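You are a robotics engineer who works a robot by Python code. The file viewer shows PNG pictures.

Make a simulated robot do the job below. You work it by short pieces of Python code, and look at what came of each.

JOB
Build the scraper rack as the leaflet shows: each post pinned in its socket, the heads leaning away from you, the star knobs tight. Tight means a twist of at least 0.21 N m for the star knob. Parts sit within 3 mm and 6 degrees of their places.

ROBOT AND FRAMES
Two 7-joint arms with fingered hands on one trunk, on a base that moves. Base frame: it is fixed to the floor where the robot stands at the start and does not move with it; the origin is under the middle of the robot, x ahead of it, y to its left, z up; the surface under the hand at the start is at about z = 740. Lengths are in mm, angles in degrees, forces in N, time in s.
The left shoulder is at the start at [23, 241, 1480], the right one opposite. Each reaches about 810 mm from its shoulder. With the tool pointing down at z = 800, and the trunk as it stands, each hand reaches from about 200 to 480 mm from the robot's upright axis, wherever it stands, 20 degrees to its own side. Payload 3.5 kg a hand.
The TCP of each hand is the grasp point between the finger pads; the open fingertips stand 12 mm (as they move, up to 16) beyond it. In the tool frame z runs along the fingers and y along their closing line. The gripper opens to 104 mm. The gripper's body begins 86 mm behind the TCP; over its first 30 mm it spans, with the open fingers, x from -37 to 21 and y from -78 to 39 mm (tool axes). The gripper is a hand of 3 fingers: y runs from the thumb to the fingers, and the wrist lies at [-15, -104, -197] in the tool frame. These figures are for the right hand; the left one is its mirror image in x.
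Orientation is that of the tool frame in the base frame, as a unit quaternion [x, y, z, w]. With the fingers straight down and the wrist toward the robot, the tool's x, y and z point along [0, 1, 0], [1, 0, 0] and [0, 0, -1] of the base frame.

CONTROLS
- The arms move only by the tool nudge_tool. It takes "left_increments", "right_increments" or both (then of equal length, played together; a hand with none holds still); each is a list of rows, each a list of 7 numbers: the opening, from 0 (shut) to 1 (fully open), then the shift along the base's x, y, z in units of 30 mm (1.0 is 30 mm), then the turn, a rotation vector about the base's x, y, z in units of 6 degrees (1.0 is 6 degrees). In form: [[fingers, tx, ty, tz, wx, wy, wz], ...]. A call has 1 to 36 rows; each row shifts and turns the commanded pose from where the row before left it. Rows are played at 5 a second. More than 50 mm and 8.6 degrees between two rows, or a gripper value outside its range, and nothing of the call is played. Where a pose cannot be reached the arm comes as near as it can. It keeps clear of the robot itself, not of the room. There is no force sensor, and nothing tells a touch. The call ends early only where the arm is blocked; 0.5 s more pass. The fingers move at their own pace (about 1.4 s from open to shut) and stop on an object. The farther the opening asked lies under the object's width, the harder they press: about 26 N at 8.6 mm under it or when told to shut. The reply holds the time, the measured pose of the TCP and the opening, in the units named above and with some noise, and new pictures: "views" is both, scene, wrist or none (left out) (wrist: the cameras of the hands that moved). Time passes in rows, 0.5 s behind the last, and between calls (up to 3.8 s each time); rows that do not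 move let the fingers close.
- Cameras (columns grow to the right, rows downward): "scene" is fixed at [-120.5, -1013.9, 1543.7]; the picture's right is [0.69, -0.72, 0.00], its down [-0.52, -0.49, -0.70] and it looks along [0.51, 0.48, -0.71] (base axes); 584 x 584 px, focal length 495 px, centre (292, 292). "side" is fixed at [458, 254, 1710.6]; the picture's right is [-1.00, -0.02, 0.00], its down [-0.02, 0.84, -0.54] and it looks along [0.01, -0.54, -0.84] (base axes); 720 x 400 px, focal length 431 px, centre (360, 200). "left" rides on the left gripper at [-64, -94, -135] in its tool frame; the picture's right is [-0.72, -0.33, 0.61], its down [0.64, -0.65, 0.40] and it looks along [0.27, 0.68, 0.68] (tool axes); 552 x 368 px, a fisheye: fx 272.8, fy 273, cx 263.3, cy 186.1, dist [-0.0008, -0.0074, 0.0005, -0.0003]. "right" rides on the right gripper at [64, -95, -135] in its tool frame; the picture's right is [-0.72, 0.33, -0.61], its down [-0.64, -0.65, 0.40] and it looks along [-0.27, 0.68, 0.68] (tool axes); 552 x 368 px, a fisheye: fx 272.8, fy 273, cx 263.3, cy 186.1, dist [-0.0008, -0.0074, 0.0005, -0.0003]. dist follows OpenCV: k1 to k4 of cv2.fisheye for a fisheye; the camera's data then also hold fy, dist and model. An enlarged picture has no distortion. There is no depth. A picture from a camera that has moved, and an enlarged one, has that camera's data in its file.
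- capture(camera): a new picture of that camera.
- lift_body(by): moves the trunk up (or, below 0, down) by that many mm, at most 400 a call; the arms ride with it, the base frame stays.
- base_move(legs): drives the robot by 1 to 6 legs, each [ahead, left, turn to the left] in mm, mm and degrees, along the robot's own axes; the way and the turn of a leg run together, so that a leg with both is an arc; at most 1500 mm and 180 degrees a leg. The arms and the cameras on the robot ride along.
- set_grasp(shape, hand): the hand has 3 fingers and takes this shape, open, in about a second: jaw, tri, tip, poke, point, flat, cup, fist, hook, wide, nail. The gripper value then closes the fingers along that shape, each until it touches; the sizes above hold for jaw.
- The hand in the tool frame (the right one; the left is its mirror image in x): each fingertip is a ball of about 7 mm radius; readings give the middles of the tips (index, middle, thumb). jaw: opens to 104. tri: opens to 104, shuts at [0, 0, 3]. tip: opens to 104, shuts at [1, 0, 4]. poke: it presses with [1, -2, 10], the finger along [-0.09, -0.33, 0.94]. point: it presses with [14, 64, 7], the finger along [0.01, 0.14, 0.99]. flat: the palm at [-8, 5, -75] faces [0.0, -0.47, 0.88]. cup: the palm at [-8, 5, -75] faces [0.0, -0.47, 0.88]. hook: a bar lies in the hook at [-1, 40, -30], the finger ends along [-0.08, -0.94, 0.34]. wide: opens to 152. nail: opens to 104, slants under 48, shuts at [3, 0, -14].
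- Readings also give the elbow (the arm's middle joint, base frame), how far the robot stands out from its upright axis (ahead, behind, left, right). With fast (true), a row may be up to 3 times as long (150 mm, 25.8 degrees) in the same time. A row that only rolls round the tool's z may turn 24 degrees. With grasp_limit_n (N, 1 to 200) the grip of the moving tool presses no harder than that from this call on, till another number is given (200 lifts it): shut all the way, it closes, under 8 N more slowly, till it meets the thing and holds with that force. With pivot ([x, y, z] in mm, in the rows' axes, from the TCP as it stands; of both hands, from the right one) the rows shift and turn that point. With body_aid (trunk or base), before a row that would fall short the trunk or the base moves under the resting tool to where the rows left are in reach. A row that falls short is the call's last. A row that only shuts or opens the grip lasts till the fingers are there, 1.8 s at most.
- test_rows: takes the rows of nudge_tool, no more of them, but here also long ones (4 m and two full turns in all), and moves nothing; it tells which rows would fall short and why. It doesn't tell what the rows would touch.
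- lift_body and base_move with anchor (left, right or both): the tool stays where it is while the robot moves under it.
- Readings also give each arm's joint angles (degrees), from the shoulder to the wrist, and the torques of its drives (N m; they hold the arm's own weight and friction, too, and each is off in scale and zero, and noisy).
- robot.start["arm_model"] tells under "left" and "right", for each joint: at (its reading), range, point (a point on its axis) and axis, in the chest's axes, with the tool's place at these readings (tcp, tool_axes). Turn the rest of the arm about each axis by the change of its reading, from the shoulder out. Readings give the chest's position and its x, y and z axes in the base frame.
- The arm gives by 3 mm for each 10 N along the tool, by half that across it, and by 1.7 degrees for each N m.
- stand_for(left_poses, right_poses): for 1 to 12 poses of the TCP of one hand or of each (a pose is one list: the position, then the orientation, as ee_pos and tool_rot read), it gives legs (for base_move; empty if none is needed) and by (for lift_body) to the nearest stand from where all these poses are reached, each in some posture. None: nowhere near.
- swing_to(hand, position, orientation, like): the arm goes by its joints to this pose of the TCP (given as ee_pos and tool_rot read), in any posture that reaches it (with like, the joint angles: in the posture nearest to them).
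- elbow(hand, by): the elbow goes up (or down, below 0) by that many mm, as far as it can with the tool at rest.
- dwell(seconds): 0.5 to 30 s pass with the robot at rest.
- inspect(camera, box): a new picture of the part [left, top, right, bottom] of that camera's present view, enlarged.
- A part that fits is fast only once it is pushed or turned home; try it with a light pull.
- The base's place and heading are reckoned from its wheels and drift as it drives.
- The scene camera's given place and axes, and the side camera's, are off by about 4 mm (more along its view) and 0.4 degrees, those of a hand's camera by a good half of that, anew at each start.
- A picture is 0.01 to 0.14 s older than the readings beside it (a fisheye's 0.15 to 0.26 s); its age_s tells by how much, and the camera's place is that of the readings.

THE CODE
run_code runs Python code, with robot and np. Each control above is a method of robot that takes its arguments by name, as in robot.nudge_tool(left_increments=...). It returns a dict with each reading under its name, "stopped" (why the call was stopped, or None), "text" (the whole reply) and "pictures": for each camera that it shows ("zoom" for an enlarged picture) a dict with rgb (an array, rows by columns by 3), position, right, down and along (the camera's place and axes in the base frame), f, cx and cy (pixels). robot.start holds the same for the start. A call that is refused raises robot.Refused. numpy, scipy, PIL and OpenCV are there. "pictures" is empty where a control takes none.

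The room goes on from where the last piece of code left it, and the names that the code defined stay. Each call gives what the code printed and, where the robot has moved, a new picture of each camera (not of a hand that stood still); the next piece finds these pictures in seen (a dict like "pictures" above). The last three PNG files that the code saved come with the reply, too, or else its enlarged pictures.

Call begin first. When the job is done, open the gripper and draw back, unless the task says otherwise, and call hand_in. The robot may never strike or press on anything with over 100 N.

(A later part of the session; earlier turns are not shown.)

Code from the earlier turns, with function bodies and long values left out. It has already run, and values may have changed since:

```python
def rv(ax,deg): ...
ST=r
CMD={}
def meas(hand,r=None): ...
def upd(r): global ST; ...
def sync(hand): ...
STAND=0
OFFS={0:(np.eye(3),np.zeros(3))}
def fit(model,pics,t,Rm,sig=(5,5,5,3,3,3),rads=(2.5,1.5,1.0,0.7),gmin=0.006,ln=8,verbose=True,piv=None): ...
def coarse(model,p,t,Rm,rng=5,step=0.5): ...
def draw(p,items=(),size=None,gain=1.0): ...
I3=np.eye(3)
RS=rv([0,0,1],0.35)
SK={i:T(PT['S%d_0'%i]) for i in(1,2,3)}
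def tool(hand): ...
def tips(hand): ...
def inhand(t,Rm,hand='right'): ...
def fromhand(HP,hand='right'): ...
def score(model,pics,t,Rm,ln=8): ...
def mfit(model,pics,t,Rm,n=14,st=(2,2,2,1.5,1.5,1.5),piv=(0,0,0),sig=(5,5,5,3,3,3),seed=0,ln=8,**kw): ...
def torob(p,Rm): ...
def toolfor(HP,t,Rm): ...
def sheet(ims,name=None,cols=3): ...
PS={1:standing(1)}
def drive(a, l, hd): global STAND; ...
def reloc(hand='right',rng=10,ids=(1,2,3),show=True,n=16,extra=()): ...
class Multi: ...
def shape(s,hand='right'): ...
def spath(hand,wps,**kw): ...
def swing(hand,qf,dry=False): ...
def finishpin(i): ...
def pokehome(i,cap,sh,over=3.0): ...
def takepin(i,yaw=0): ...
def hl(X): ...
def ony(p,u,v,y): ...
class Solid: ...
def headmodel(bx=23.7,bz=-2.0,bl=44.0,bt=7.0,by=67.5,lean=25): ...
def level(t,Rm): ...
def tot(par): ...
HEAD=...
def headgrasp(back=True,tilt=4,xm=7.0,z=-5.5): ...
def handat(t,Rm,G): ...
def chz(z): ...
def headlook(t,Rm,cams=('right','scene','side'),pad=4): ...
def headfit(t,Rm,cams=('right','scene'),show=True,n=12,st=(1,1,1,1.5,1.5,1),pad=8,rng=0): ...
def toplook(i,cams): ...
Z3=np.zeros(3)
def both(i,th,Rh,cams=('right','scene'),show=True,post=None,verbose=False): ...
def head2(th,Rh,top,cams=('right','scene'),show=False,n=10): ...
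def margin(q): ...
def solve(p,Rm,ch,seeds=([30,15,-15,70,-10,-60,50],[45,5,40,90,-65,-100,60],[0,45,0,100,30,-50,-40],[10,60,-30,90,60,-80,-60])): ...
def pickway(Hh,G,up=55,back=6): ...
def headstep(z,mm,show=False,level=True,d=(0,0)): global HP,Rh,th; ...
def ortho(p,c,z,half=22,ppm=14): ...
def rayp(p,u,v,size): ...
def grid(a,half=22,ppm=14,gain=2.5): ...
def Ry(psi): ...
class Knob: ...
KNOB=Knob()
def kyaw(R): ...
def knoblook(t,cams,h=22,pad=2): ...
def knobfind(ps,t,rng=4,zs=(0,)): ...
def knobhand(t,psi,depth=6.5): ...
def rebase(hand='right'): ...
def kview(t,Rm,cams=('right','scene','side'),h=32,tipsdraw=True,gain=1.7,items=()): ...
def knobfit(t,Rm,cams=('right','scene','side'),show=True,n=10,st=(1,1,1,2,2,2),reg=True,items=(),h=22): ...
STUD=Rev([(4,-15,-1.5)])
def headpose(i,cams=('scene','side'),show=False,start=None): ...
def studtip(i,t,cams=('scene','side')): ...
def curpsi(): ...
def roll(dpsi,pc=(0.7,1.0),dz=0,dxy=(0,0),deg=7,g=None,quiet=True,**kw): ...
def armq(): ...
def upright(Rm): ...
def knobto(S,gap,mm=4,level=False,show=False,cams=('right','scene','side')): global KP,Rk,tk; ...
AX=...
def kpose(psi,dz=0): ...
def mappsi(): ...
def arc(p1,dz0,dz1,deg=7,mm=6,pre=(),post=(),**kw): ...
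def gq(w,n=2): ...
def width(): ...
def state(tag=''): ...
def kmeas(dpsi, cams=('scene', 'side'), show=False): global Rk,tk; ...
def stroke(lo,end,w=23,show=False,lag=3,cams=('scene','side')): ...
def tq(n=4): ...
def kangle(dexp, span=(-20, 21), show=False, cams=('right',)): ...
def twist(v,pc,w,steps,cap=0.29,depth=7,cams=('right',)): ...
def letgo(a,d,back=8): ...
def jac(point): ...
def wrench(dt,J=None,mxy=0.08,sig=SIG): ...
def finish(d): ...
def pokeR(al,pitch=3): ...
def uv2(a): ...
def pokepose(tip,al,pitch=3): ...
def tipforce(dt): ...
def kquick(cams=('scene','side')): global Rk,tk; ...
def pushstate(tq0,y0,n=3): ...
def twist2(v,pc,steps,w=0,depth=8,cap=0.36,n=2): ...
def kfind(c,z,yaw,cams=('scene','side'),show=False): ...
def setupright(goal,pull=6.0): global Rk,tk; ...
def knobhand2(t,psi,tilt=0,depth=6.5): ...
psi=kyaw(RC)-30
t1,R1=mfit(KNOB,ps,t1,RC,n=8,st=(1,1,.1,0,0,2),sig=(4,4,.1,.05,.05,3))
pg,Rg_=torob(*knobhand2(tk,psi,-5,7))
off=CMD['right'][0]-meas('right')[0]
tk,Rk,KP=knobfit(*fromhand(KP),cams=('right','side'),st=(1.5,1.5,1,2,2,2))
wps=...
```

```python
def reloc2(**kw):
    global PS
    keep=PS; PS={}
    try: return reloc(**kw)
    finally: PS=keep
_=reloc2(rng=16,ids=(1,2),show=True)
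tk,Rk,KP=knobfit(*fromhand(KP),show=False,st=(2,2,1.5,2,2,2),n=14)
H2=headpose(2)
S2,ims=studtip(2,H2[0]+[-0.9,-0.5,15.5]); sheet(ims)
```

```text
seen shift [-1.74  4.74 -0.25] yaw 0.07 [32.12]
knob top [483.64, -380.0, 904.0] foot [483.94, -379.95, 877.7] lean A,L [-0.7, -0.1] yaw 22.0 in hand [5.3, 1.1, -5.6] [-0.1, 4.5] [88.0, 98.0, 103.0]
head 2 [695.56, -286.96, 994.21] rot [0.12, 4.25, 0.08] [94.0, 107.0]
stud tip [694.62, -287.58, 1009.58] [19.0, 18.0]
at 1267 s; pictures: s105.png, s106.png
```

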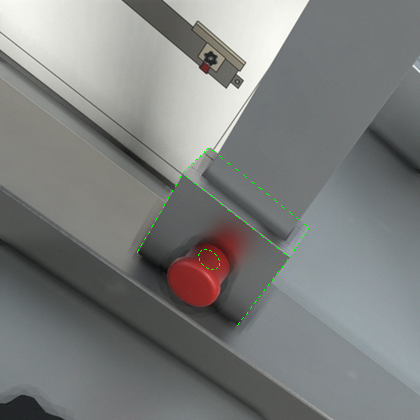

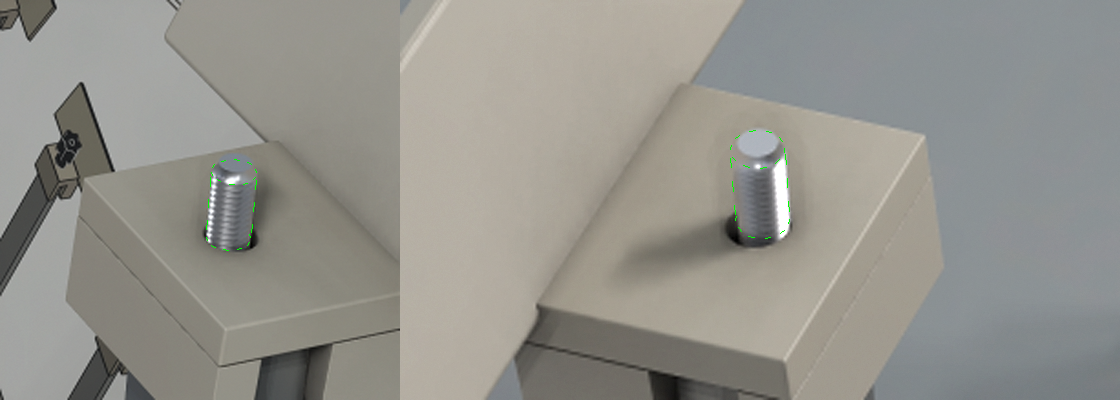

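```python
pk_,Rk_=toolfor(KP,S2+[0,0,26.3+12],rv([0,0,1],8)@upright(Rk))
p0,R0=CMD['right']
wps=[(p0+[50,30,60],None),(pk_+[-80,0,0],Rk_),(pk_+[-40,0,8],Rk_),(pk_,Rk_)]
if spath('right',wps,test=True):
    spath('right',wps,mm=14); upd(robot.dwell(seconds=0.5)); armq()
    tk,Rk,KP=knobfit(*fromhand(KP),items=[(STUD,S2,I3)],h=26)
    def regon(Hh,knob=None,apply=True):
        # shift of the hand camera's view against the fixed cameras', from the head (and the knob)
        p=headlook(*Hh,cams=('right',),pad=6)[0]; items=[(HEAD,*Hh)]+([(KNOB,*knob)] if knob else []); M=Multi(items)
        t1=coarse(M,p,Z3,I3,rng=5); t1,_=mfit(M,[p],t1,I3,n=8,st=(1,1,1,0,0,0),sig=(4,4,1.5,.001,.001,.001),verbose=False)
        print('hand camera sees it shifted by',t1,score(M,[p],t1,I3))
        if apply: Ro,to=OFFS[STAND]; OFFS[STAND]=(Ro,to-t1)
        return t1
    regon(H2,(tk,Rk),apply=False)
```

```text
11 every row is in reach
right p=[ 697.   -299.96 1044.  ] w=26.6 q=[-5, 53, 28, 115, 36, -84, 33] tq=[4.14, 11.19, 6.07, 2.83, -0.23, 0.63, 0.0] zc=1288.8 | err=[1.58 1.42 0.69] rot=[0.07, -0.09, 0.08]
psi -1 q [-5.0, 53.0, 29.0, 115.0, 36.0, -84.0, 33.0] elbow [ 357.14 -445.4  1116.1 ] tcp [ 696.82 -300.03 1044.  ]
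knob top [694.21, -288.28, 1048.01] foot [694.17, -288.1, 1021.71] lean A,L [0.1, -0.4] yaw 29.8 in hand [3.2, -0.7, -5.1] [-0.4, 4.6] [87.0, 95.0, 102.0]
hand camera sees it shifted by [0.83 0.12 0.03] [176.26]
at 1272 s; pictures: scene, right, side, s107.png
```

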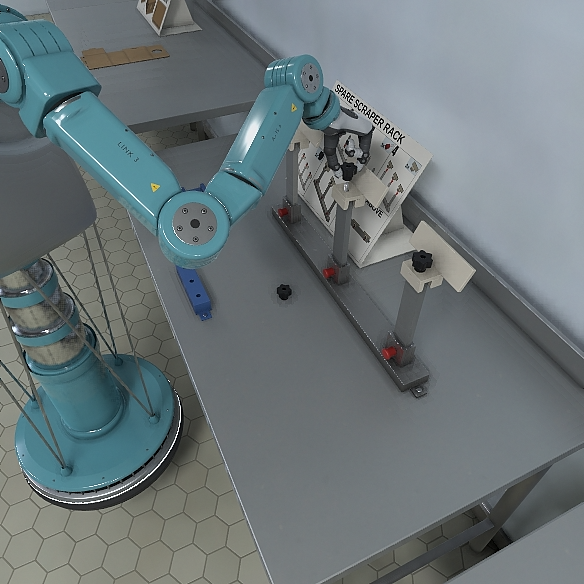

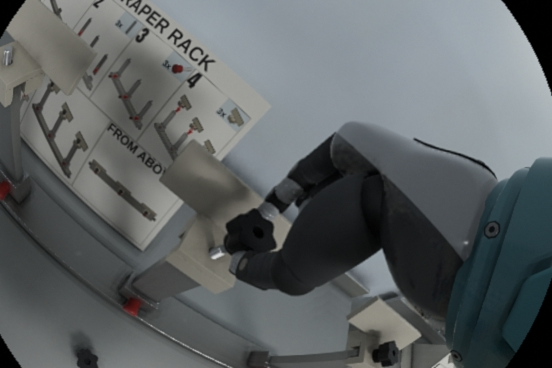

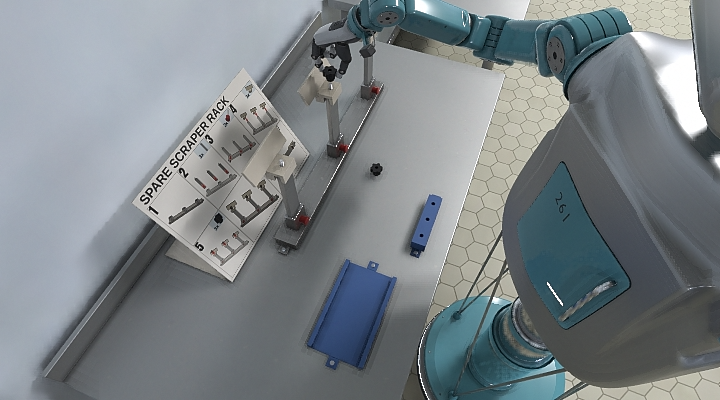

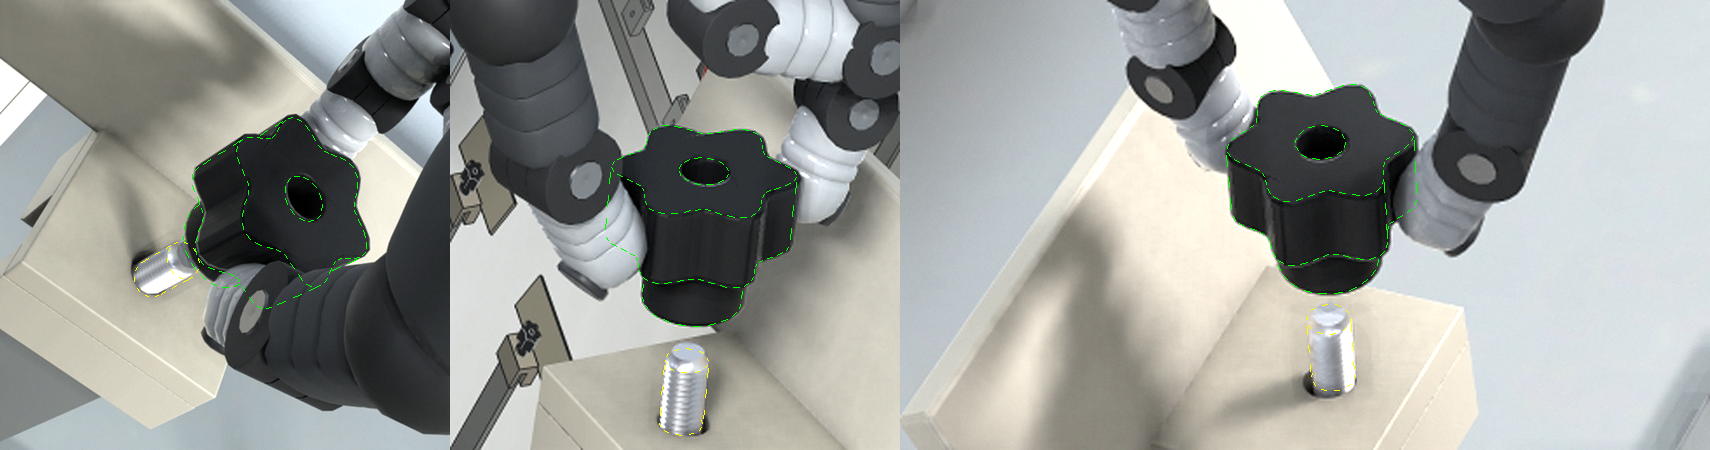

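```python
def seatknob(S):
    e=knobto(S,3,mm=4)
    if np.linalg.norm(e[:2])>0.8: e=knobto(S,2,mm=2)
    if np.linalg.norm(e[:2])>0.9: e=knobto(S,2,mm=2)
    if np.linalg.norm(e[:2])>1.2: print('not centred'); return e
    e=knobto(S,-2,mm=1.5)
    if e[2]>-0.5: e=knobto(S,-2.5,mm=1.5)
    if e[2]>-0.8: print('did not enter'); return e
    for g_ in (-6,-10,-12.5,-12.5):
        z0=e[2]; e=knobto(S,g_,mm=1.5)
        if e[2]>z0-0.3: break
    return e
e=seatknob(S2)
ps=kview(tk,Rk,tipsdraw=False)
```

```text
right p=[ 696.15 -299.97 1035.  ] w=26.6 q=[-5, 52, 28, 115, 35, -82, 33] tq=[3.85, 10.52, 5.91, 2.79, -0.27, 0.6, 0.0] zc=1288.8 | err=[0.26 0.88 0.82] rot=[0.07, -0.09, 0.08]
knob top [693.72, -287.33, 1038.68] foot [694.05, -287.16, 1012.39] lean A,L [-0.7, -0.4] yaw 29.7 in hand [4.2, -0.4, -4.9] [-0.4, 3.8] [84.0, 94.0, 102.0]
  foot - tip [-0.57, 0.42, 2.8]
right p=[ 697.63 -299.93 1030.  ] w=26.7 q=[-6, 52, 28, 114, 35, -82, 33] tq=[3.8, 10.7, 5.96, 2.78, -0.28, 0.64, 0.02] zc=1288.8 | err=[1.17 1.36 0.62] rot=[0.01, -0.18, -0.02]
knob top [694.9, -287.86, 1034.27] foot [695.66, -287.49, 1007.98] lean A,L [-1.7, -0.8] yaw 29.3 in hand [3.4, -0.7, -5.5] [-0.8, 2.9] [89.0, 94.0, 101.0]
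  foot - tip [1.04, 0.08, -1.6]
right p=[ 694.81 -300.39 1027.2 ] w=26.7 q=[-6, 51, 28, 114, 34, -81, 33] tq=[3.82, 10.6, 6.26, 3.08, -0.18, 0.63, -0.01] zc=1288.8 | err=[-0.61  0.96  2.22] rot=[0.07, -0.09, 0.08]
knob top [693.48, -288.43, 1029.79] foot [694.23, -287.77, 1003.51] lean A,L [-1.6, -1.4] yaw 29.4 in hand [3.5, 0.5, -3.6] [-1.5, 2.9] [82.0, 94.0, 102.0]
  foot - tip [-0.39, -0.19, -6.07]
right p=[ 697.02 -299.74 1022.3 ] w=26.7 q=[-6, 51, 27, 114, 34, -81, 33] tq=[3.78, 10.59, 5.8, 2.75, -0.23, 0.59, 0.02] zc=1288.8 | err=[1.21 1.43 1.25] rot=[0.07, -0.09, 0.08]
knob top [694.12, -287.62, 1026.05] foot [694.73, -287.47, 999.76] lean A,L [-1.3, -0.3] yaw 30.0 in hand [3.6, -0.9, -5.0] [-0.4, 3.2] [84.0, 94.0, 102.0]
  foot - tip [0.1, 0.11, -9.83]
right p=[ 695.26 -299.89 1020.4 ] w=26.8 q=[-6, 51, 27, 114, 34, -80, 33] tq=[3.8, 10.4, 5.01, 2.27, -0.29, 0.27, 0.02] zc=1288.8 | err=[-0.46  1.39  2.03] rot=[0.07, -0.09, 0.08]
knob top [693.92, -287.37, 1024.78] foot [693.94, -287.37, 998.48] lean A,L [-0.0, -0.0] yaw 29.9 in hand [4.1, 0.7, -5.7] [-0.1, 4.4] [78.0, 94.0, 102.0]
  foot - tip [-0.68, 0.21, -11.11]
right p=[ 696.92 -301.39 1021.5 ] w=26.7 q=[-6, 51, 27, 114, 34, -80, 33] tq=[2.93, 9.55, 4.77, 2.26, -0.17, 0.24, 0.0] zc=1288.8 | err=[0.52 0.11 4.52] rot=[0.07, -0.09, 0.08]
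knob top [694.89, -287.38, 1024.81] foot [694.83, -287.4, 998.51] lean A,L [0.1, 0.0] yaw 29.9 in hand [5.5, -0.2, -4.5] [0.0, 4.7] [80.0, 93.0, 99.0]
  foot - tip [0.2, 0.18, -11.08]
at 1283 s; pictures: scene, right, side, s108.png
```

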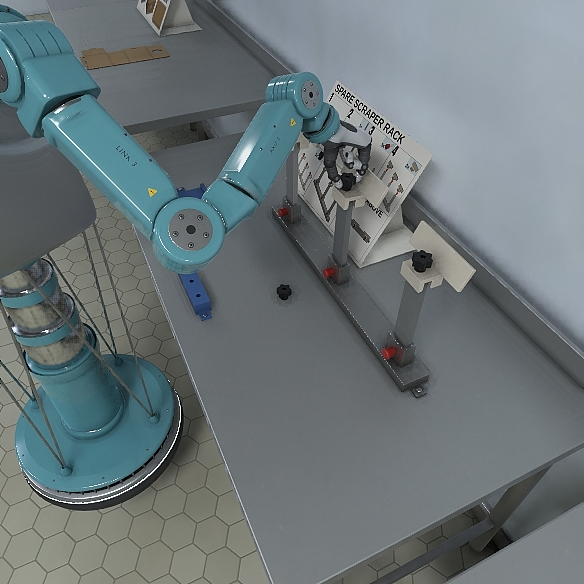

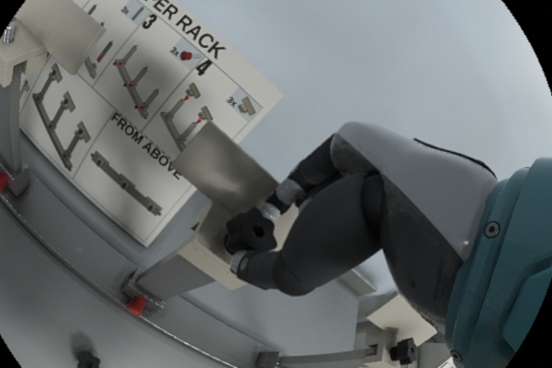

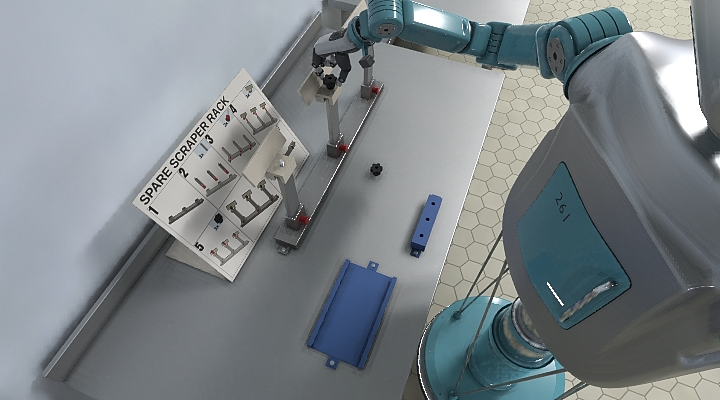

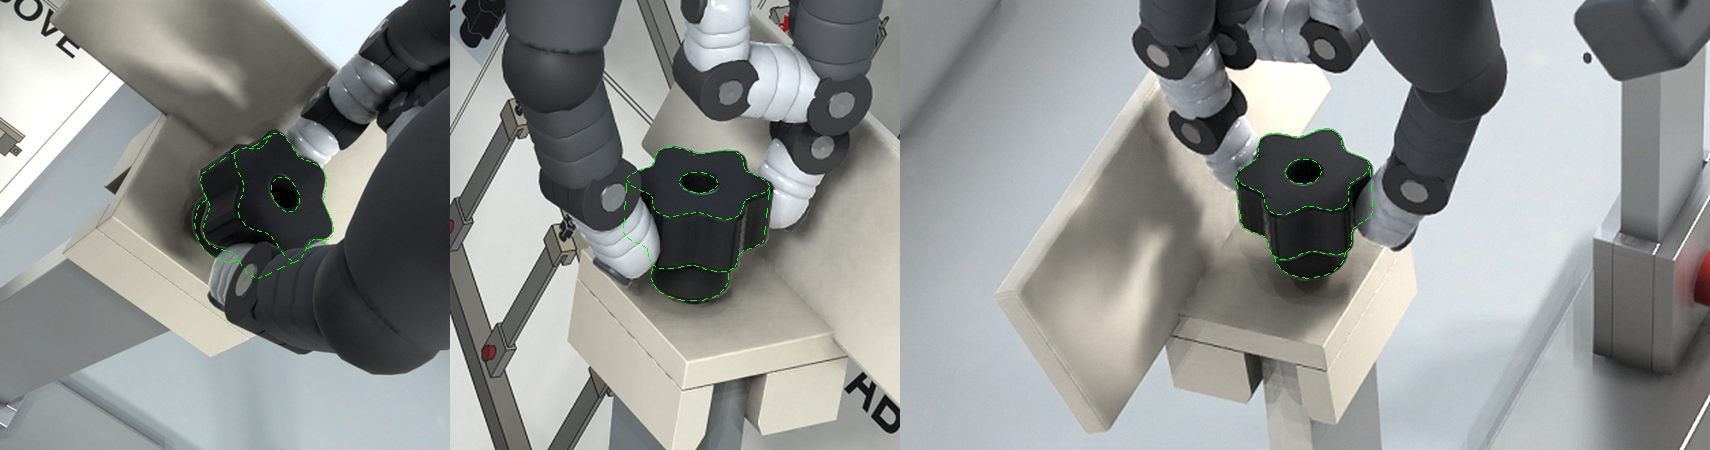

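```python
def kmeas(dpsi,cams=('scene','side'),show=False):
    global tk,Rk
    ps=knoblook(np.array([*AX['c'],AX['ztop']]),cams,h=25); best=None
    for da in (0,2.5,-2.5):
        t0=np.array([AX['c'][0]+da,AX['c'][1],AX['ztop']+dpsi/360*1.25])
        for d in np.arange(-15,45,10.):
            t_,R_=fit(KNOB,ps,t0,rv([0,0,1],AX['yaw']+dpsi+d),sig=(2,2,1,.5,.5,6),rads=(2,1.2),piv=(0,0,-7),verbose=False)
            s=score(KNOB,ps,t_,R_).sum()
            if best is None or s>best[0]: best=(s,t_,R_)
        if best[0]>88*len(cams): break
    tk,Rk=fit(KNOB,ps,best[1],best[2],sig=(2,2,1,.5,.5,5),rads=(1,.7),piv=(0,0,-7),verbose=False); sc=score(KNOB,ps,tk,Rk)
    d=(kyaw(Rk)-AX['yaw']-dpsi+15)%60-15+dpsi
    print('knob',np.round(tk,2).tolist(),'lean',np.round(np.degrees(Rk[:2,2]),1).tolist(),'yaw %.1f step %.1f total %.0f'%(kyaw(Rk)%60,-d,AX['turned']-d),np.round(sc).tolist())
    if show or sc.max()<80: sheet([draw(p,[(KNOB,tk,Rk)],size=450 if p['cam']!='side' else 810,gain=1.7) for p in ps],cols=3)
    if sc.max()<80: raise RuntimeError('poor knob fit')
    AX['turned']-=d; AX['yaw']=kyaw(Rk); AX['ztop']=tk[2]
    return -d
def stroke(lo,end,w=23,show=False,lag=3,cams=('scene','side')):
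    v=lo+(AX['yaw']+30-lo)%60; amp=v-end
    arc(v,15,15,pre=[kpose(mappsi(),15)],post=[kpose(v,0)])
    gq(30); gq(w); state('closed')
    arc(v-amp-lag,0,-amp/360*1.25,deg=6); state('turned')
    gq(29); gq(36); spath('right',[kpose(mappsi(),15)],quiet=True)
    d=kmeas(-amp,show=show,cams=cams)
    if ST['right_joint angles'][1]>66: upd(robot.elbow(hand='right',by=-35))
    if np.linalg.norm(CMD['right'][0]-meas('right')[0])>2.2: sync('right')
    return amp-d
def startthread(i):
    global tk,Rk,AX
    spath('right',[(CMD['right'][0]+[0,0,1.5],None)],mm=1.5,quiet=True)
    y0=kyaw(Rk); roll(-36,pc=KP[0][:2]*0.9,dz=-0.15,deg=5,quiet=False); gq(29); gq(37)
    AX=dict(c=SK[i][:2]+[1.8,0.1],ztop=tk[2],corr=np.array([0.,0,0]),pc=np.array([0.8,0.0,0]),depth=6.0,turned=0.,yaw=y0)
    spath('right',[(CMD['right'][0]+[0,0,18],None)],mm=5,quiet=True); upd(robot.dwell(seconds=0.5)); sync('right')
    kmeas(-36)
startthread(2)
for k in range(3):
    d=stroke(60,-35,show=k==2)
    if d>20: break
```

```text
right p=[ 692.01 -299.55 1020.  ] w=26.9 q=[10, 47, 10, 113, 10, -105, 64] tq=[4.92, 8.97, 4.79, 2.77, -0.25, 0.33, 0.0] zc=1288.9 | err=[-1.47  1.04  1.67] rot=[0.11, -0.22, 0.03]
knob [694.31, -287.22, 1024.67] lean [0.2, -0.1] yaw 55.9 step 34.0 total 34 [102.0, 94.0]
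closed psi 85.8 axis in hand [1.0, 0.7, -1.1] tips [[0.9, 20.2, 2.1], [-0.4, -21.5, 1.9]] tq [5.95, 12.32, 5.56, 2.84, 0.62, 0.17, 0.04] q [21, 62, 10, 71, 89, -93, -69]
turned psi -37.9 axis in hand [0.0, 0.3, -0.3] tips [[0.7, 21.9, 4.3], [1.1, -20.8, 3.2]] tq [5.84, 10.46, 5.3, 3.14, -0.29, 0.24, 0.01] q [15, 48, 9, 110, 14, -108, 64]
knob [694.93, -287.09, 1024.28] lean [0.4, -0.2] yaw 56.7 step 119.2 total 153 [102.0, 90.0]
closed psi 86.2 axis in hand [0.5, 1.4, -2.3] tips [[0.4, 20.2, 4.2], [0.0, -20.1, 3.1]] tq [6.8, 12.71, 5.77, 2.61, 0.64, 0.23, 0.01] q [21, 63, 8, 70, 91, -92, -70]
turned psi -38.1 axis in hand [2.4, 0.5, -1.9] tips [[-1.0, 21.1, 4.8], [0.0, -20.1, 3.1]] tq [6.57, 10.09, 5.07, 2.68, -0.46, 0.12, 0.05] q [14, 50, 8, 110, 16, -108, 67]
knob [693.51, -286.78, 1023.82] lean [0.2, -0.0] yaw 53.9 step 122.8 total 276 [102.0, 91.0]
closed psi 83.4 axis in hand [-0.5, 0.2, -1.8] tips [[0.2, 19.8, 3.9], [-0.3, -21.5, 3.2]] tq [6.57, 13.63, 5.58, 2.53, 0.54, 0.12, 0.03] q [19, 64, 9, 72, 92, -90, -66]
turned psi -38.3 axis in hand [2.4, 1.3, -2.1] tips [[0.2, 19.8, 3.9], [0.1, -21.2, 2.7]] tq [5.88, 10.84, 5.89, 3.1, -0.34, 0.31, 0.02] q [13, 52, 6, 109, 18, -107, 69]
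knob [693.45, -286.85, 1023.41] lean [0.1, -0.2] yaw 55.9 step 118.0 total 394 [102.0, 92.0]
at 1335 s; pictures: scene, right, side, s109.png
```

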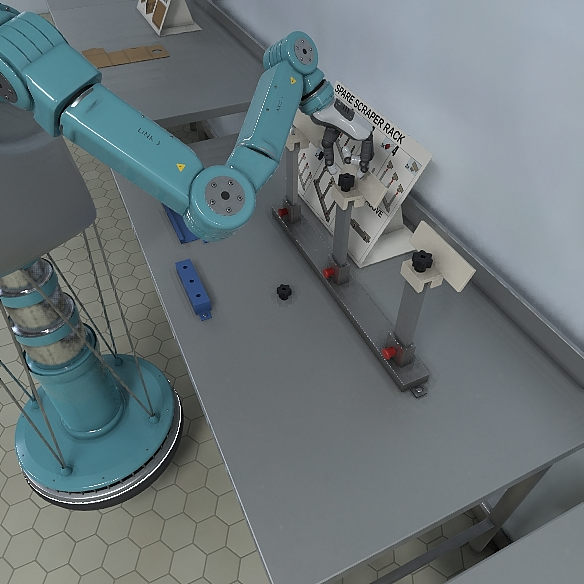

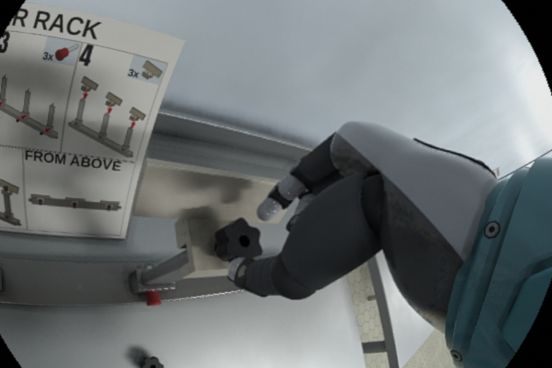

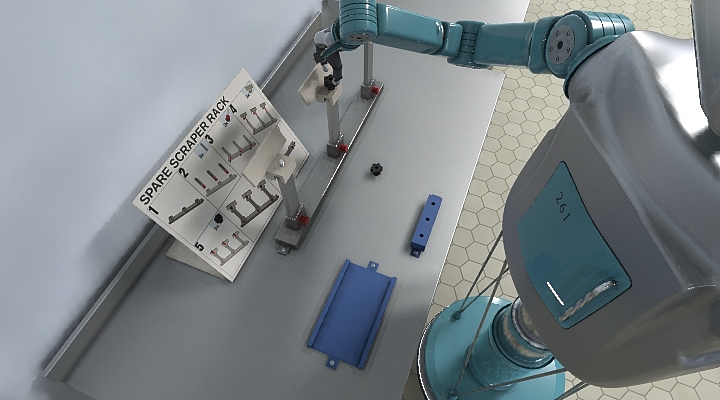

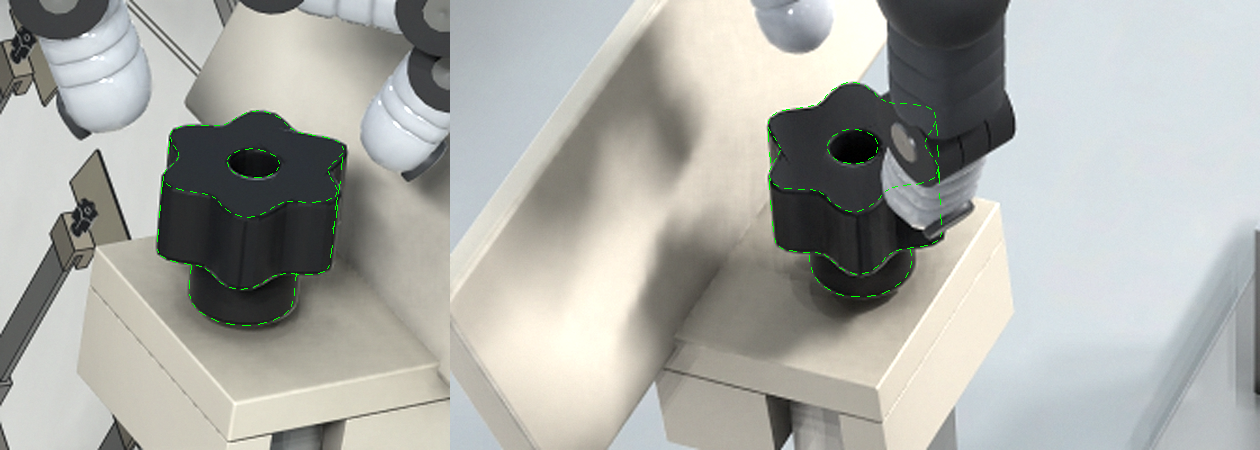

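```python
def rundown(limit=1440,nmax=10):
    for k in range(nmax):
        AX['depth']=6.0 if AX['turned']<900 else 4.3
        d=stroke(60,-35)
        if d>9 or AX['turned']>limit: break
rundown(nmax=10)
H2=headpose(2,start=(H2[0]+[tk[0]-H2[0][0],0,0],rv([0,1,0],1)@RS),show=True)
```

```text
closed psi 85.3 axis in hand [-0.6, 0.9, -2.0] tips [[-0.2, 20.5, 3.7], [0.3, -21.2, 2.7]] tq [6.11, 12.81, 5.47, 2.4, 0.54, 0.06, 0.02] q [20, 64, 7, 71, 93, -90, -69]
turned psi -38.6 axis in hand [1.1, -0.3, -1.0] tips [[-0.2, 20.5, 3.7], [0.3, -21.2, 2.7]] tq [6.6, 10.42, 5.66, 2.61, -0.53, 0.29, 0.07] q [13, 54, 5, 110, 21, -106, 72]
knob [693.58, -286.82, 1023.0] lean [-0.0, -0.2] yaw 54.8 step 121.1 total 515 [101.0, 92.0]
closed psi 84.4 axis in hand [1.4, 0.9, -1.5] tips [[0.1, 20.2, 3.8], [0.1, -20.5, 2.6]] tq [5.48, 12.41, 5.62, 2.11, 0.45, 0.19, -0.02] q [19, 66, 5, 71, 95, -88, -68]
turned psi -38.4 axis in hand [1.0, 0.8, -0.0] tips [[0.1, 20.2, 3.8], [0.1, -20.5, 2.6]] tq [6.21, 10.62, 6.07, 2.47, -0.54, 0.33, 0.05] q [12, 57, 3, 110, 24, -105, 75]
knob [693.69, -286.8, 1022.59] lean [0.1, -0.1] yaw 56.0 step 118.7 total 634 [102.0, 90.0]
closed psi 85.4 axis in hand [0.8, 1.2, -1.2] tips [[1.6, 20.1, 4.2], [0.9, -21.3, 3.5]] tq [6.14, 13.06, 6.11, 2.24, 0.63, 0.14, 0.02] q [20, 67, 3, 71, 97, -87, -69]
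turned psi -38.7 axis in hand [2.1, -0.3, -0.5] tips [[1.6, 20.1, 4.2], [0.9, -21.3, 3.5]] tq [6.31, 10.79, 6.18, 1.92, -0.61, 0.1, 0.08] q [12, 61, 0, 109, 27, -103, 79]
knob [693.46, -286.79, 1022.17] lean [0.2, -0.1] yaw 57.4 step 118.6 total 752 [102.0, 90.0]
closed psi 87.3 axis in hand [2.0, -0.6, -3.5] tips [[1.1, 18.9, 3.9], [-0.5, -20.6, 1.5]] tq [6.36, 13.03, 6.22, 2.16, 0.69, 0.11, 0.03] q [23, 69, -3, 69, 100, -86, -72]
turned psi -37.9 axis in hand [-0.5, -1.6, -1.8] tips [[-0.6, 19.0, 2.8], [0.2, -20.2, 2.3]] tq [6.36, 11.01, 6.53, 1.74, -0.56, 0.37, 0.09] q [13, 67, -5, 109, 32, -100, 84]
knob [697.5, -287.42, 1021.75] lean [1.1, -0.1] yaw 54.1 step 123.3 total 876 [101.0, 93.0]
closed psi 84.0 axis in hand [1.6, -0.7, -1.2] tips [[-0.9, 18.3, 4.2], [0.2, -21.0, 2.8]] tq [6.58, 13.94, 6.71, 1.99, 0.44, 0.67, -0.04] q [19, 68, 2, 71, 98, -85, -68]
turned psi -37.9 axis in hand [1.0, -0.9, -1.9] tips [[-0.2, 20.0, 4.4], [1.3, -19.2, 3.6]] tq [5.95, 11.2, 6.43, 1.91, -0.5, 0.14, 0.0] q [12, 63, -2, 109, 28, -102, 80]
knob [693.25, -287.03, 1021.26] lean [0.1, -0.1] yaw 52.0 step 122.1 total 998 [102.0, 90.0]
closed psi 82.0 axis in hand [2.0, -1.3, -0.7] tips [[1.3, 19.5, 3.4], [0.0, -19.7, 3.3]] tq [5.55, 13.26, 6.41, 2.04, 0.63, 0.15, 0.05] q [16, 70, 0, 72, 101, -81, -67]
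turned psi -37.7 axis in hand [-0.1, -0.9, 0.3] tips [[0.2, 18.9, 2.8], [1.7, -19.9, 2.8]] tq [6.32, 11.64, 6.86, 1.58, -0.52, 0.29, 0.04] q [14, 69, -7, 109, 34, -98, 86]
knob [697.08, -287.44, 1020.93] lean [0.5, -0.1] yaw 50.6 step 121.4 total 1119 [101.0, 92.0]
closed psi 80.4 axis in hand [1.1, -1.0, 0.0] tips [[1.0, 20.0, 3.2], [1.4, -19.2, 2.9]] tq [6.26, 13.77, 6.64, 1.83, 0.52, 0.47, -0.04] q [15, 70, 3, 74, 100, -81, -64]
turned psi -37.7 axis in hand [0.5, -2.3, 0.4] tips [[0.5, 20.0, 4.1], [0.1, -20.4, 2.6]] tq [6.43, 11.23, 6.59, 1.66, -0.57, 0.06, 0.04] q [13, 66, -4, 109, 31, -100, 83]
knob [693.98, -287.0, 1020.49] lean [0.3, -0.2] yaw 54.1 step 116.5 total 1236 [101.0, 91.0]
closed psi 84.2 axis in hand [1.8, -0.0, 1.4] tips [[1.2, 19.5, 4.5], [0.1, -20.5, 2.8]] tq [6.14, 13.53, 6.03, 2.22, 0.59, 0.11, 0.06] q [19, 68, 3, 72, 98, -86, -68]
turned psi -37.9 axis in hand [0.1, -0.2, 2.2] tips [[0.0, 18.5, 4.0], [0.1, -20.5, 2.8]] tq [6.48, 10.75, 6.23, 2.11, -0.51, 0.25, 0.08] q [13, 62, -1, 109, 28, -103, 79]
knob [695.71, -287.35, 1020.09] lean [0.7, 0.0] yaw 54.7 step 119.3 total 1355 [102.0, 91.0]
closed psi 84.8 axis in hand [1.7, -2.3, 0.9] tips [[0.1, 21.4, 4.2], [-0.1, -20.7, 3.2]] tq [6.56, 13.49, 6.28, 2.16, 0.65, 0.24, 0.06] q [20, 70, -1, 71, 100, -84, -69]
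turned psi -37.7 axis in hand [-0.4, -0.6, 0.9] tips [[0.8, 19.9, 4.8], [-2.0, -21.0, 3.0]] tq [7.04, 11.76, 7.24, 1.76, -0.71, 0.09, 0.14] q [13, 67, -5, 109, 32, -100, 83]
knob [692.98, -287.23, 1019.78] lean [0.3, -0.1] yaw 7.3 step 107.4 total 1463 [103.0, 93.0]
head 2 [693.09, -286.71, 994.08] rot [-0.43, -0.26, -2.1] [84.0, 88.0]
at 1473 s; pictures: scene, side, s110.png
```

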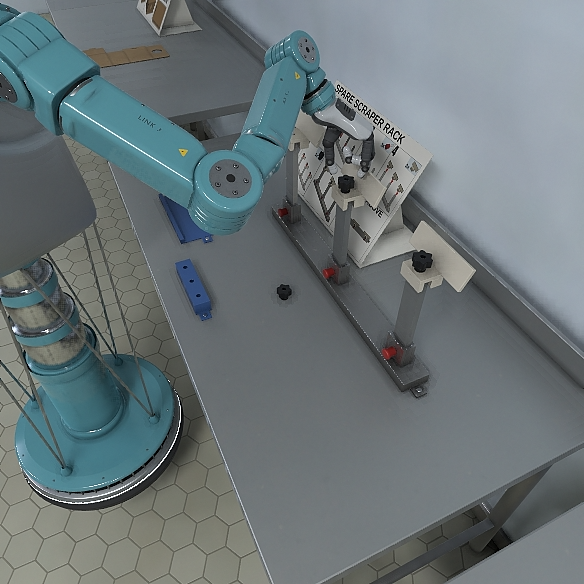

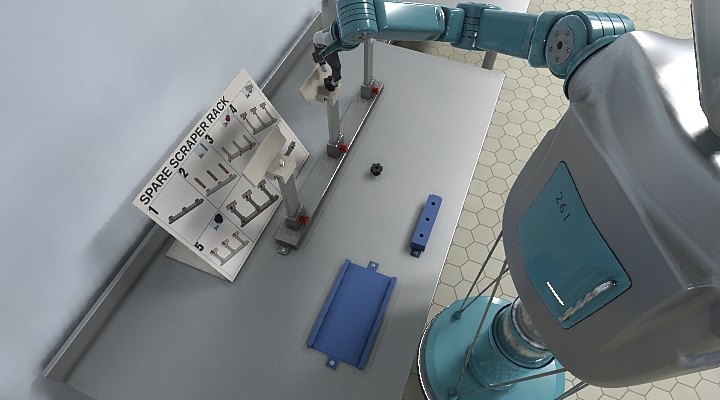

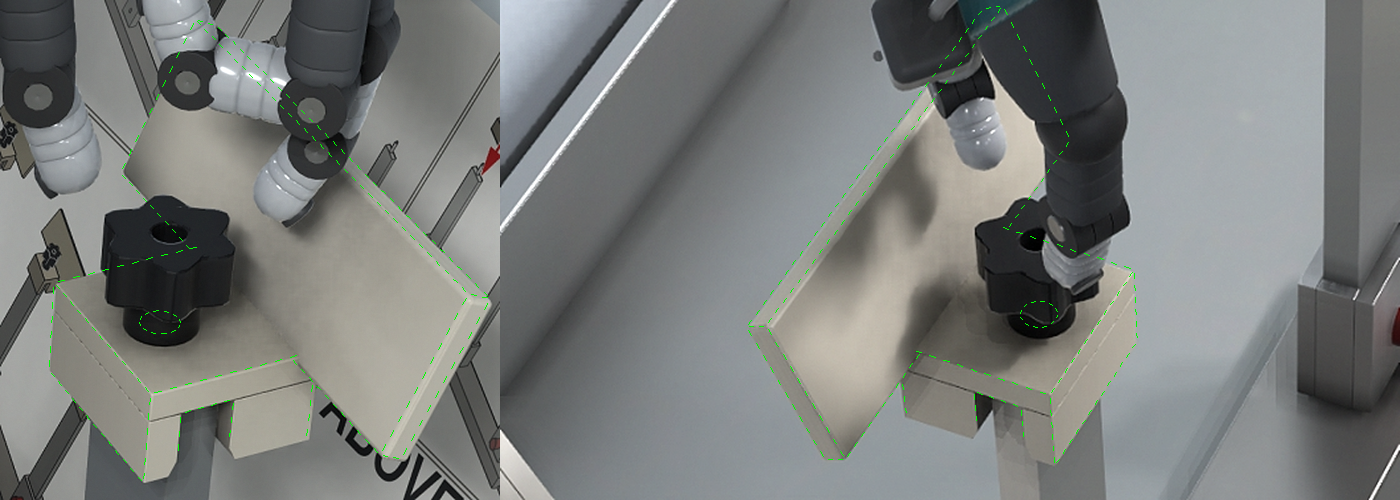

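```python
def twist3(v,steps,pc=(-1.5,0),w=0,depth=8,cap=0.34,maxlag=17,n=2):
    AX['pc']=np.array([pc[0],pc[1],0]); AX['depth']=depth
    arc(v+3,22,22,post=[kpose(v+3,0)]); base={}
    for s in (0,)+tuple(steps):
        arc(v-s,0,0,deg=3); base[s]=tq(3)
    arc(v+3,0,0,deg=5); arc(v,0,0,deg=3); state('open')
    j7=np.mean([b[6] for b in base.values()])
    gq(33); gq(27); gq(22); gq(16); gq(w,4); d=0; last=0; ims=[]; best=0
    for s in (0,)+tuple(steps):
        if s: arc(v-s,0,0,deg=3)
        a=tq(n); dt=a-base[s]; dt[6]=a[6]-j7
        d,t_,R_,ps=kangle(d-(s-last)*0.5,span=(-9,10)); ims.append(draw(ps[0],[(KNOB,t_,R_)],size=260,gain=1.7)); last=s
        print(s,'knob %.1f (total %.0f)'%(-d,AX['turned']-d),np.round(ST['right_fingertips'],1).tolist(),ST['right_gripper_width'],'J7 %.3f'%dt[6],end=' '); x=wrench(dt)
        if -x[5]>cap or -x[5]<best-0.12 or s+d>maxlag or ST['right_gripper_width']<15: break
        best=max(best,-x[5])
    sheet(ims,cols=6)
    gq(26); gq(33); gq(42); b=tq(4); print('against the released arm:',end=' '); wrench(a-b)
    arc(-30,24,24,pre=[kpose(mappsi(),24)]); upd(robot.dwell(seconds=0.5))
    kmeas(d)
    if ST['right_joint angles'][1]>64: upd(robot.elbow(hand='right',by=-45))
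    sync('right')
def tojaw():
    sync('right'); spath('right',[kpose(mappsi(),50)],quiet=True); shape('jaw'); gq(42,3)
tojaw(); AX['c']=SK[2][:2]+[2.2,0.2]
twist3(70+(AX['yaw']+30-70)%60,(12,22,30,37,44))
```

```text
right p=[ 695.28 -294.73 1069.5 ] w=93.4 q=[18, 63, 1, 111, 30, -109, 76] tq=[6.16, 10.57, 6.22, 1.91, -0.46, 0.24, 0.03] zc=1289.2 | err=[-0.09  1.33 -0.73] rot=[-0.05, -0.32, -0.25]
[[6.1, 58.8, 3.3], [-11.1, 52.4, 3.3], [0.0, -59.0, 2.2]]
open psi 97.2 axis in hand [-3.6, -0.1, -4.3] tips [[6.3, 28.3, 4.5], [-0.3, -29.5, 2.5]] tq [6.45, 13.03, 6.12, 2.36, 0.69, 0.1, 0.04] q [30, 67, -8, 64, 100, -93, -82]
0 knob 1.3 (total 1464) [[5.6, 16.3, 2.4], [-11.0, 19.9, 4.3], [1.3, -17.9, 2.4]] 21.5 J7 0.017 F [ 0.51  0.08 -0.04] M [ 0.01 -0.  ] clockwise twist 0.046 +- 0.049 res [-0.12  0.04  0.06 -0.16  0.07  0.01 -0.01]
12 knob 6.6 (total 1469) [[6.0, 14.9, 2.6], [-10.8, 19.5, 3.9], [-0.9, -18.3, 2.2]] 21.3 J7 0.057 F [ 2.26 -0.36  0.56] M [0.01 0.  ] clockwise twist 0.169 +- 0.050 res [ 0.4   0.   -0.33 -0.4   0.11 -0.03 -0.01]
22 knob 16.9 (total 1479) [[5.7, 16.0, 2.9], [-10.8, 19.5, 3.9], [0.2, -17.7, 1.8]] 21.3 J7 0.092 F [ 2.37 -0.79  0.81] M [0.02 0.  ] clockwise twist 0.218 +- 0.050 res [-0.45 -0.12  0.29 -0.52  0.26  0.02 -0.04]
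30 knob 22.4 (total 1485) [[7.1, 15.1, 4.2], [-11.7, 21.3, 3.4], [-0.6, -16.9, 1.7]] 20.7 J7 0.102 F [ 1.21 -0.94  0.56] M [0.02 0.  ] clockwise twist 0.187 +- 0.050 res [-0.33  0.08  0.07 -0.54  0.29  0.05 -0.04]
37 knob 25.6 (total 1488) [[6.8, 11.0, 3.1], [-11.2, 20.1, 3.1], [4.9, -14.1, 2.1]] 18.3 J7 -0.018 F [ 4.71 -1.81  0.39] M [ 0.01 -0.01] clockwise twist 0.198 +- 0.051 res [-1.1  -0.4   0.87  0.23  0.02  0.09 -0.01]
44 knob 37.0 (total 1500) [[5.9, 10.7, 3.5], [-11.8, 19.8, 3.9], [0.7, -15.4, 2.0]] 16.7 J7 -0.128 F [ 7.38 -3.12 -1.82] M [ 0.01 -0.  ] clockwise twist 0.185 +- 0.051 res [-0.33 -0.57  0.47 -0.25  0.16  0.04 -0.03]
against the released arm: F [ 7.23 -3.16 -1.46] M [ 0. -0.] clockwise twist 0.161 +- 0.052 res [-0.07  0.04  0.02 -0.02  0.02  0.01 -0.  ]
knob [697.41, -286.76, 1019.76] lean [1.1, -0.2] yaw 41.3 step 26.1 total 1489 [104.0, 98.0]
at 1532 s; pictures: scene, right, side, s111.png
```

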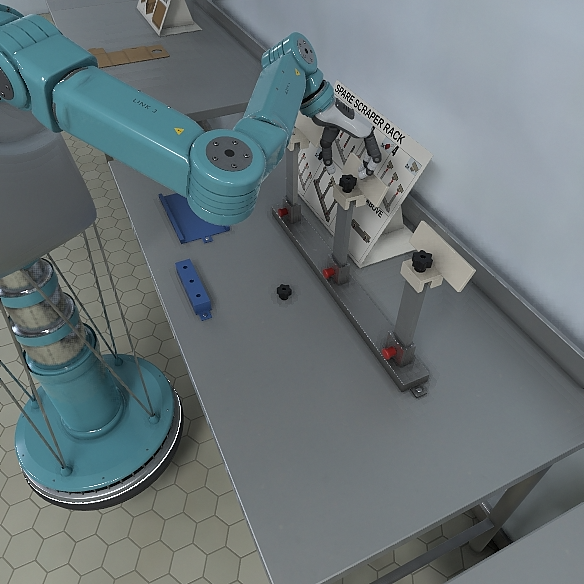

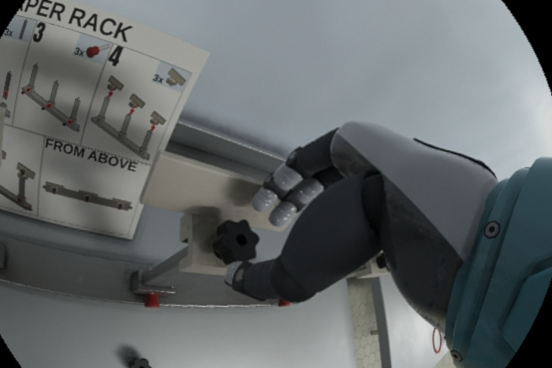

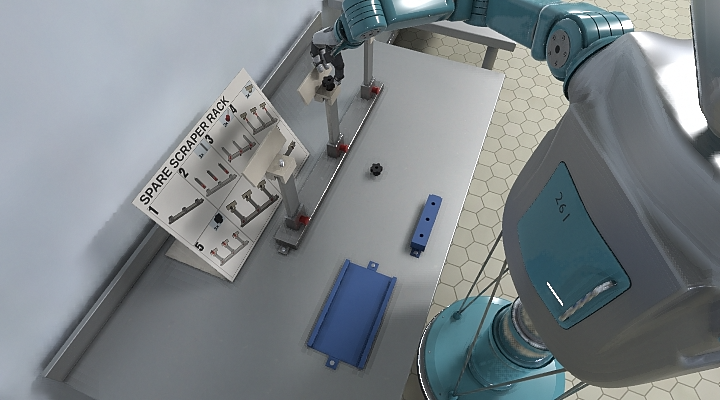

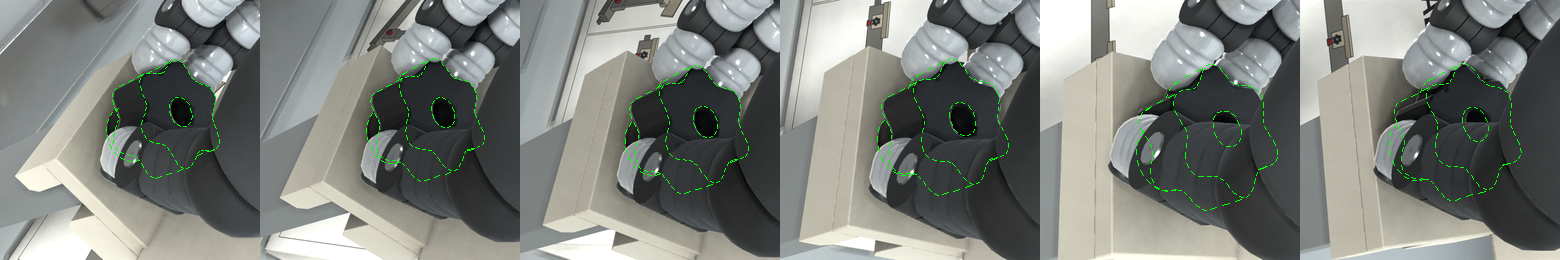

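```python
AX['c']=SK[2][:2]+[2.2,0.2]
twist3(70+(AX['yaw']+30+14-70)%60,(10,19,27,34,41),pc=(-1.5,0),maxlag=24)
```

```text
open psi 85.1 axis in hand [-1.8, 2.4, -3.1] tips [[6.3, 28.2, 3.3], [0.2, -28.5, 2.1]] tq [5.48, 14.15, 6.84, 1.6, 0.67, 0.21, 0.05] q [18, 74, -7, 71, 108, -79, -71]
0 knob -1.0 (total 1488) [[7.1, 14.9, 3.3], [-11.3, 19.0, 3.3], [1.9, -15.6, 2.4]] 21.2 J7 -0.138 F [ 2.48 -1.22  1.89] M [ 0.01 -0.01] clockwise twist -0.057 +- 0.050 res [-1.81  0.94  0.42  0.14  0.36  0.26 -0.04]
10 knob -1.4 (total 1487) [[5.2, 13.8, 3.0], [-11.2, 19.4, 3.9], [-1.3, -16.7, 2.2]] 20.7 J7 -0.218 F [ 6.83 -2.35  0.99] M [0.03 0.  ] clockwise twist 0.043 +- 0.050 res [-0.4   0.34 -0.27 -0.87  0.51  0.07 -0.07]
19 knob -0.9 (total 1488) [[6.0, 13.3, 3.1], [-10.8, 19.8, 3.2], [-2.7, -16.8, 2.3]] 20.9 J7 -0.078 F [ 6.4  -3.11  1.46] M [0.03 0.01] clockwise twist 0.198 +- 0.050 res [-0.12 -0.02 -0.21 -1.08  0.57  0.02 -0.09]
27 knob 11.6 (total 1500) [[6.1, 11.5, 2.1], [-10.9, 19.2, 3.2], [7.2, -13.4, 1.7]] 21.7 J7 0.017 F [ 4.17 -2.5   1.47] M [ 0.02 -0.01] clockwise twist 0.217 +- 0.051 res [-0.93 -1.22  1.13 -0.1   0.14  0.05 -0.05]
34 knob 11.1 (total 1500) [[2.3, 6.0, 2.0], [-11.5, 12.4, 4.8], [7.2, 4.1, -2.5]] 4.5 J7 -0.498 F [ -0.16 -18.37   1.34] M [0.03 0.01] clockwise twist 0.081 +- 0.051 res [ 0.48 -0.84  0.07 -1.03  0.5  -0.03 -0.09]
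against the released arm: F [ -0.05 -18.5    1.17] M [0.02 0.01] clockwise twist 0.085 +- 0.052 res [ 0.43 -0.19 -0.19 -0.69  0.31 -0.02 -0.05]
knob [697.39, -286.52, 1019.74] lean [1.0, -0.1] yaw 33.7 step 7.6 total 1496 [105.0, 100.0]
at 1586 s; pictures: scene, side, s112.png
```

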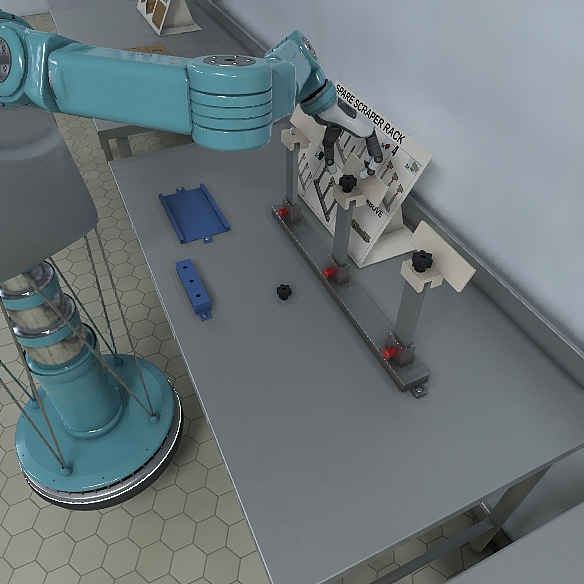

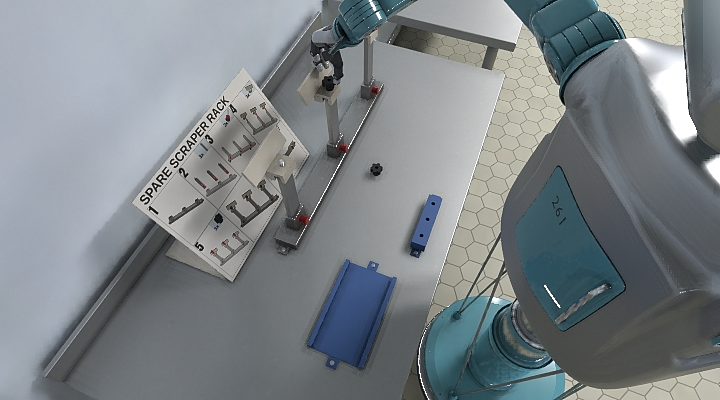

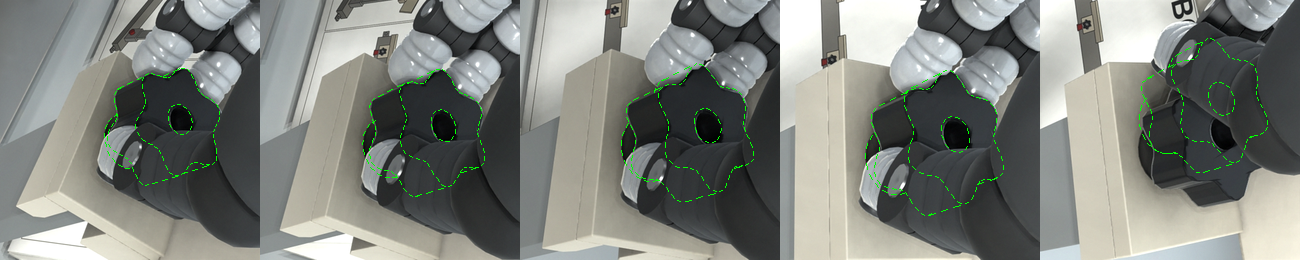

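```python
armq()
if ST['right_joint angles'][1]>70:
    upd(robot.elbow(hand='right',by=-70)); armq(); sync('right')
```

```text
psi -31 q [-28.0, 94.0, 22.0, 112.0, 52.0, -80.0, 94.0] elbow [ 424.17 -464.34 1292.9 ] tcp [ 696.28 -296.48 1041.5 ]
psi -31 q [-27.0, 94.0, 22.0, 112.0, 52.0, -80.0, 94.0] elbow [ 422.94 -468.05 1290.3 ] tcp [ 696.03 -296.37 1041.6 ]
at 1586 s; pictures: scene, side
```

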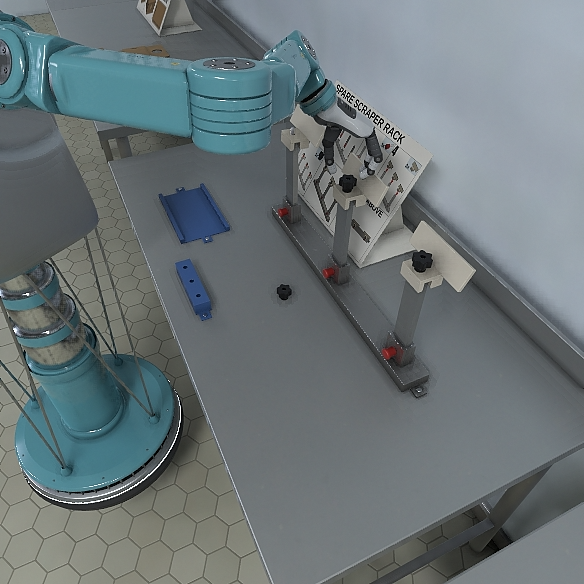

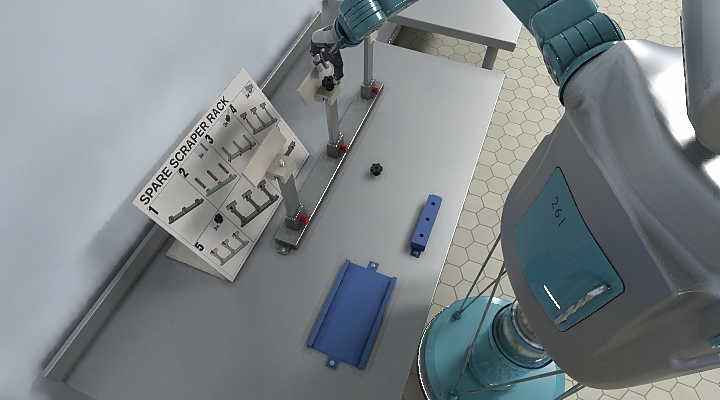

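```python
def fixelbow():
    arc(100,35,35,pre=[kpose(mappsi(),35)],deg=5); armq()
    for k in range(3):
        upd(robot.elbow(hand='right',by=-50)); armq()
        if ST['right_joint angles'][5]<-100: break
    sync('right')
fixelbow()
```

```text
psi 99 q [-43.0, 107.0, 22.0, 64.0, 152.0, -74.0, -98.0] elbow [ 457.52 -428.29 1322.  ] tcp [ 695.33 -295.14 1052.  ]
psi 99 q [-52.0, 102.0, 43.0, 64.0, 140.0, -79.0, -92.0] elbow [ 453.75 -435.14 1291.2 ] tcp [ 695.81 -295.27 1050.4 ]
psi 99 q [-52.0, 101.0, 43.0, 64.0, 139.0, -79.0, -91.0] elbow [ 456.06 -439.39 1289.4 ] tcp [ 696.24 -295.   1050.2 ]
psi 99 q [-52.0, 101.0, 43.0, 64.0, 139.0, -79.0, -91.0] elbow [ 456.06 -439.39 1289.4 ] tcp [ 696.24 -295.   1050.  ]
at 1595 s; pictures: scene, right, side
```

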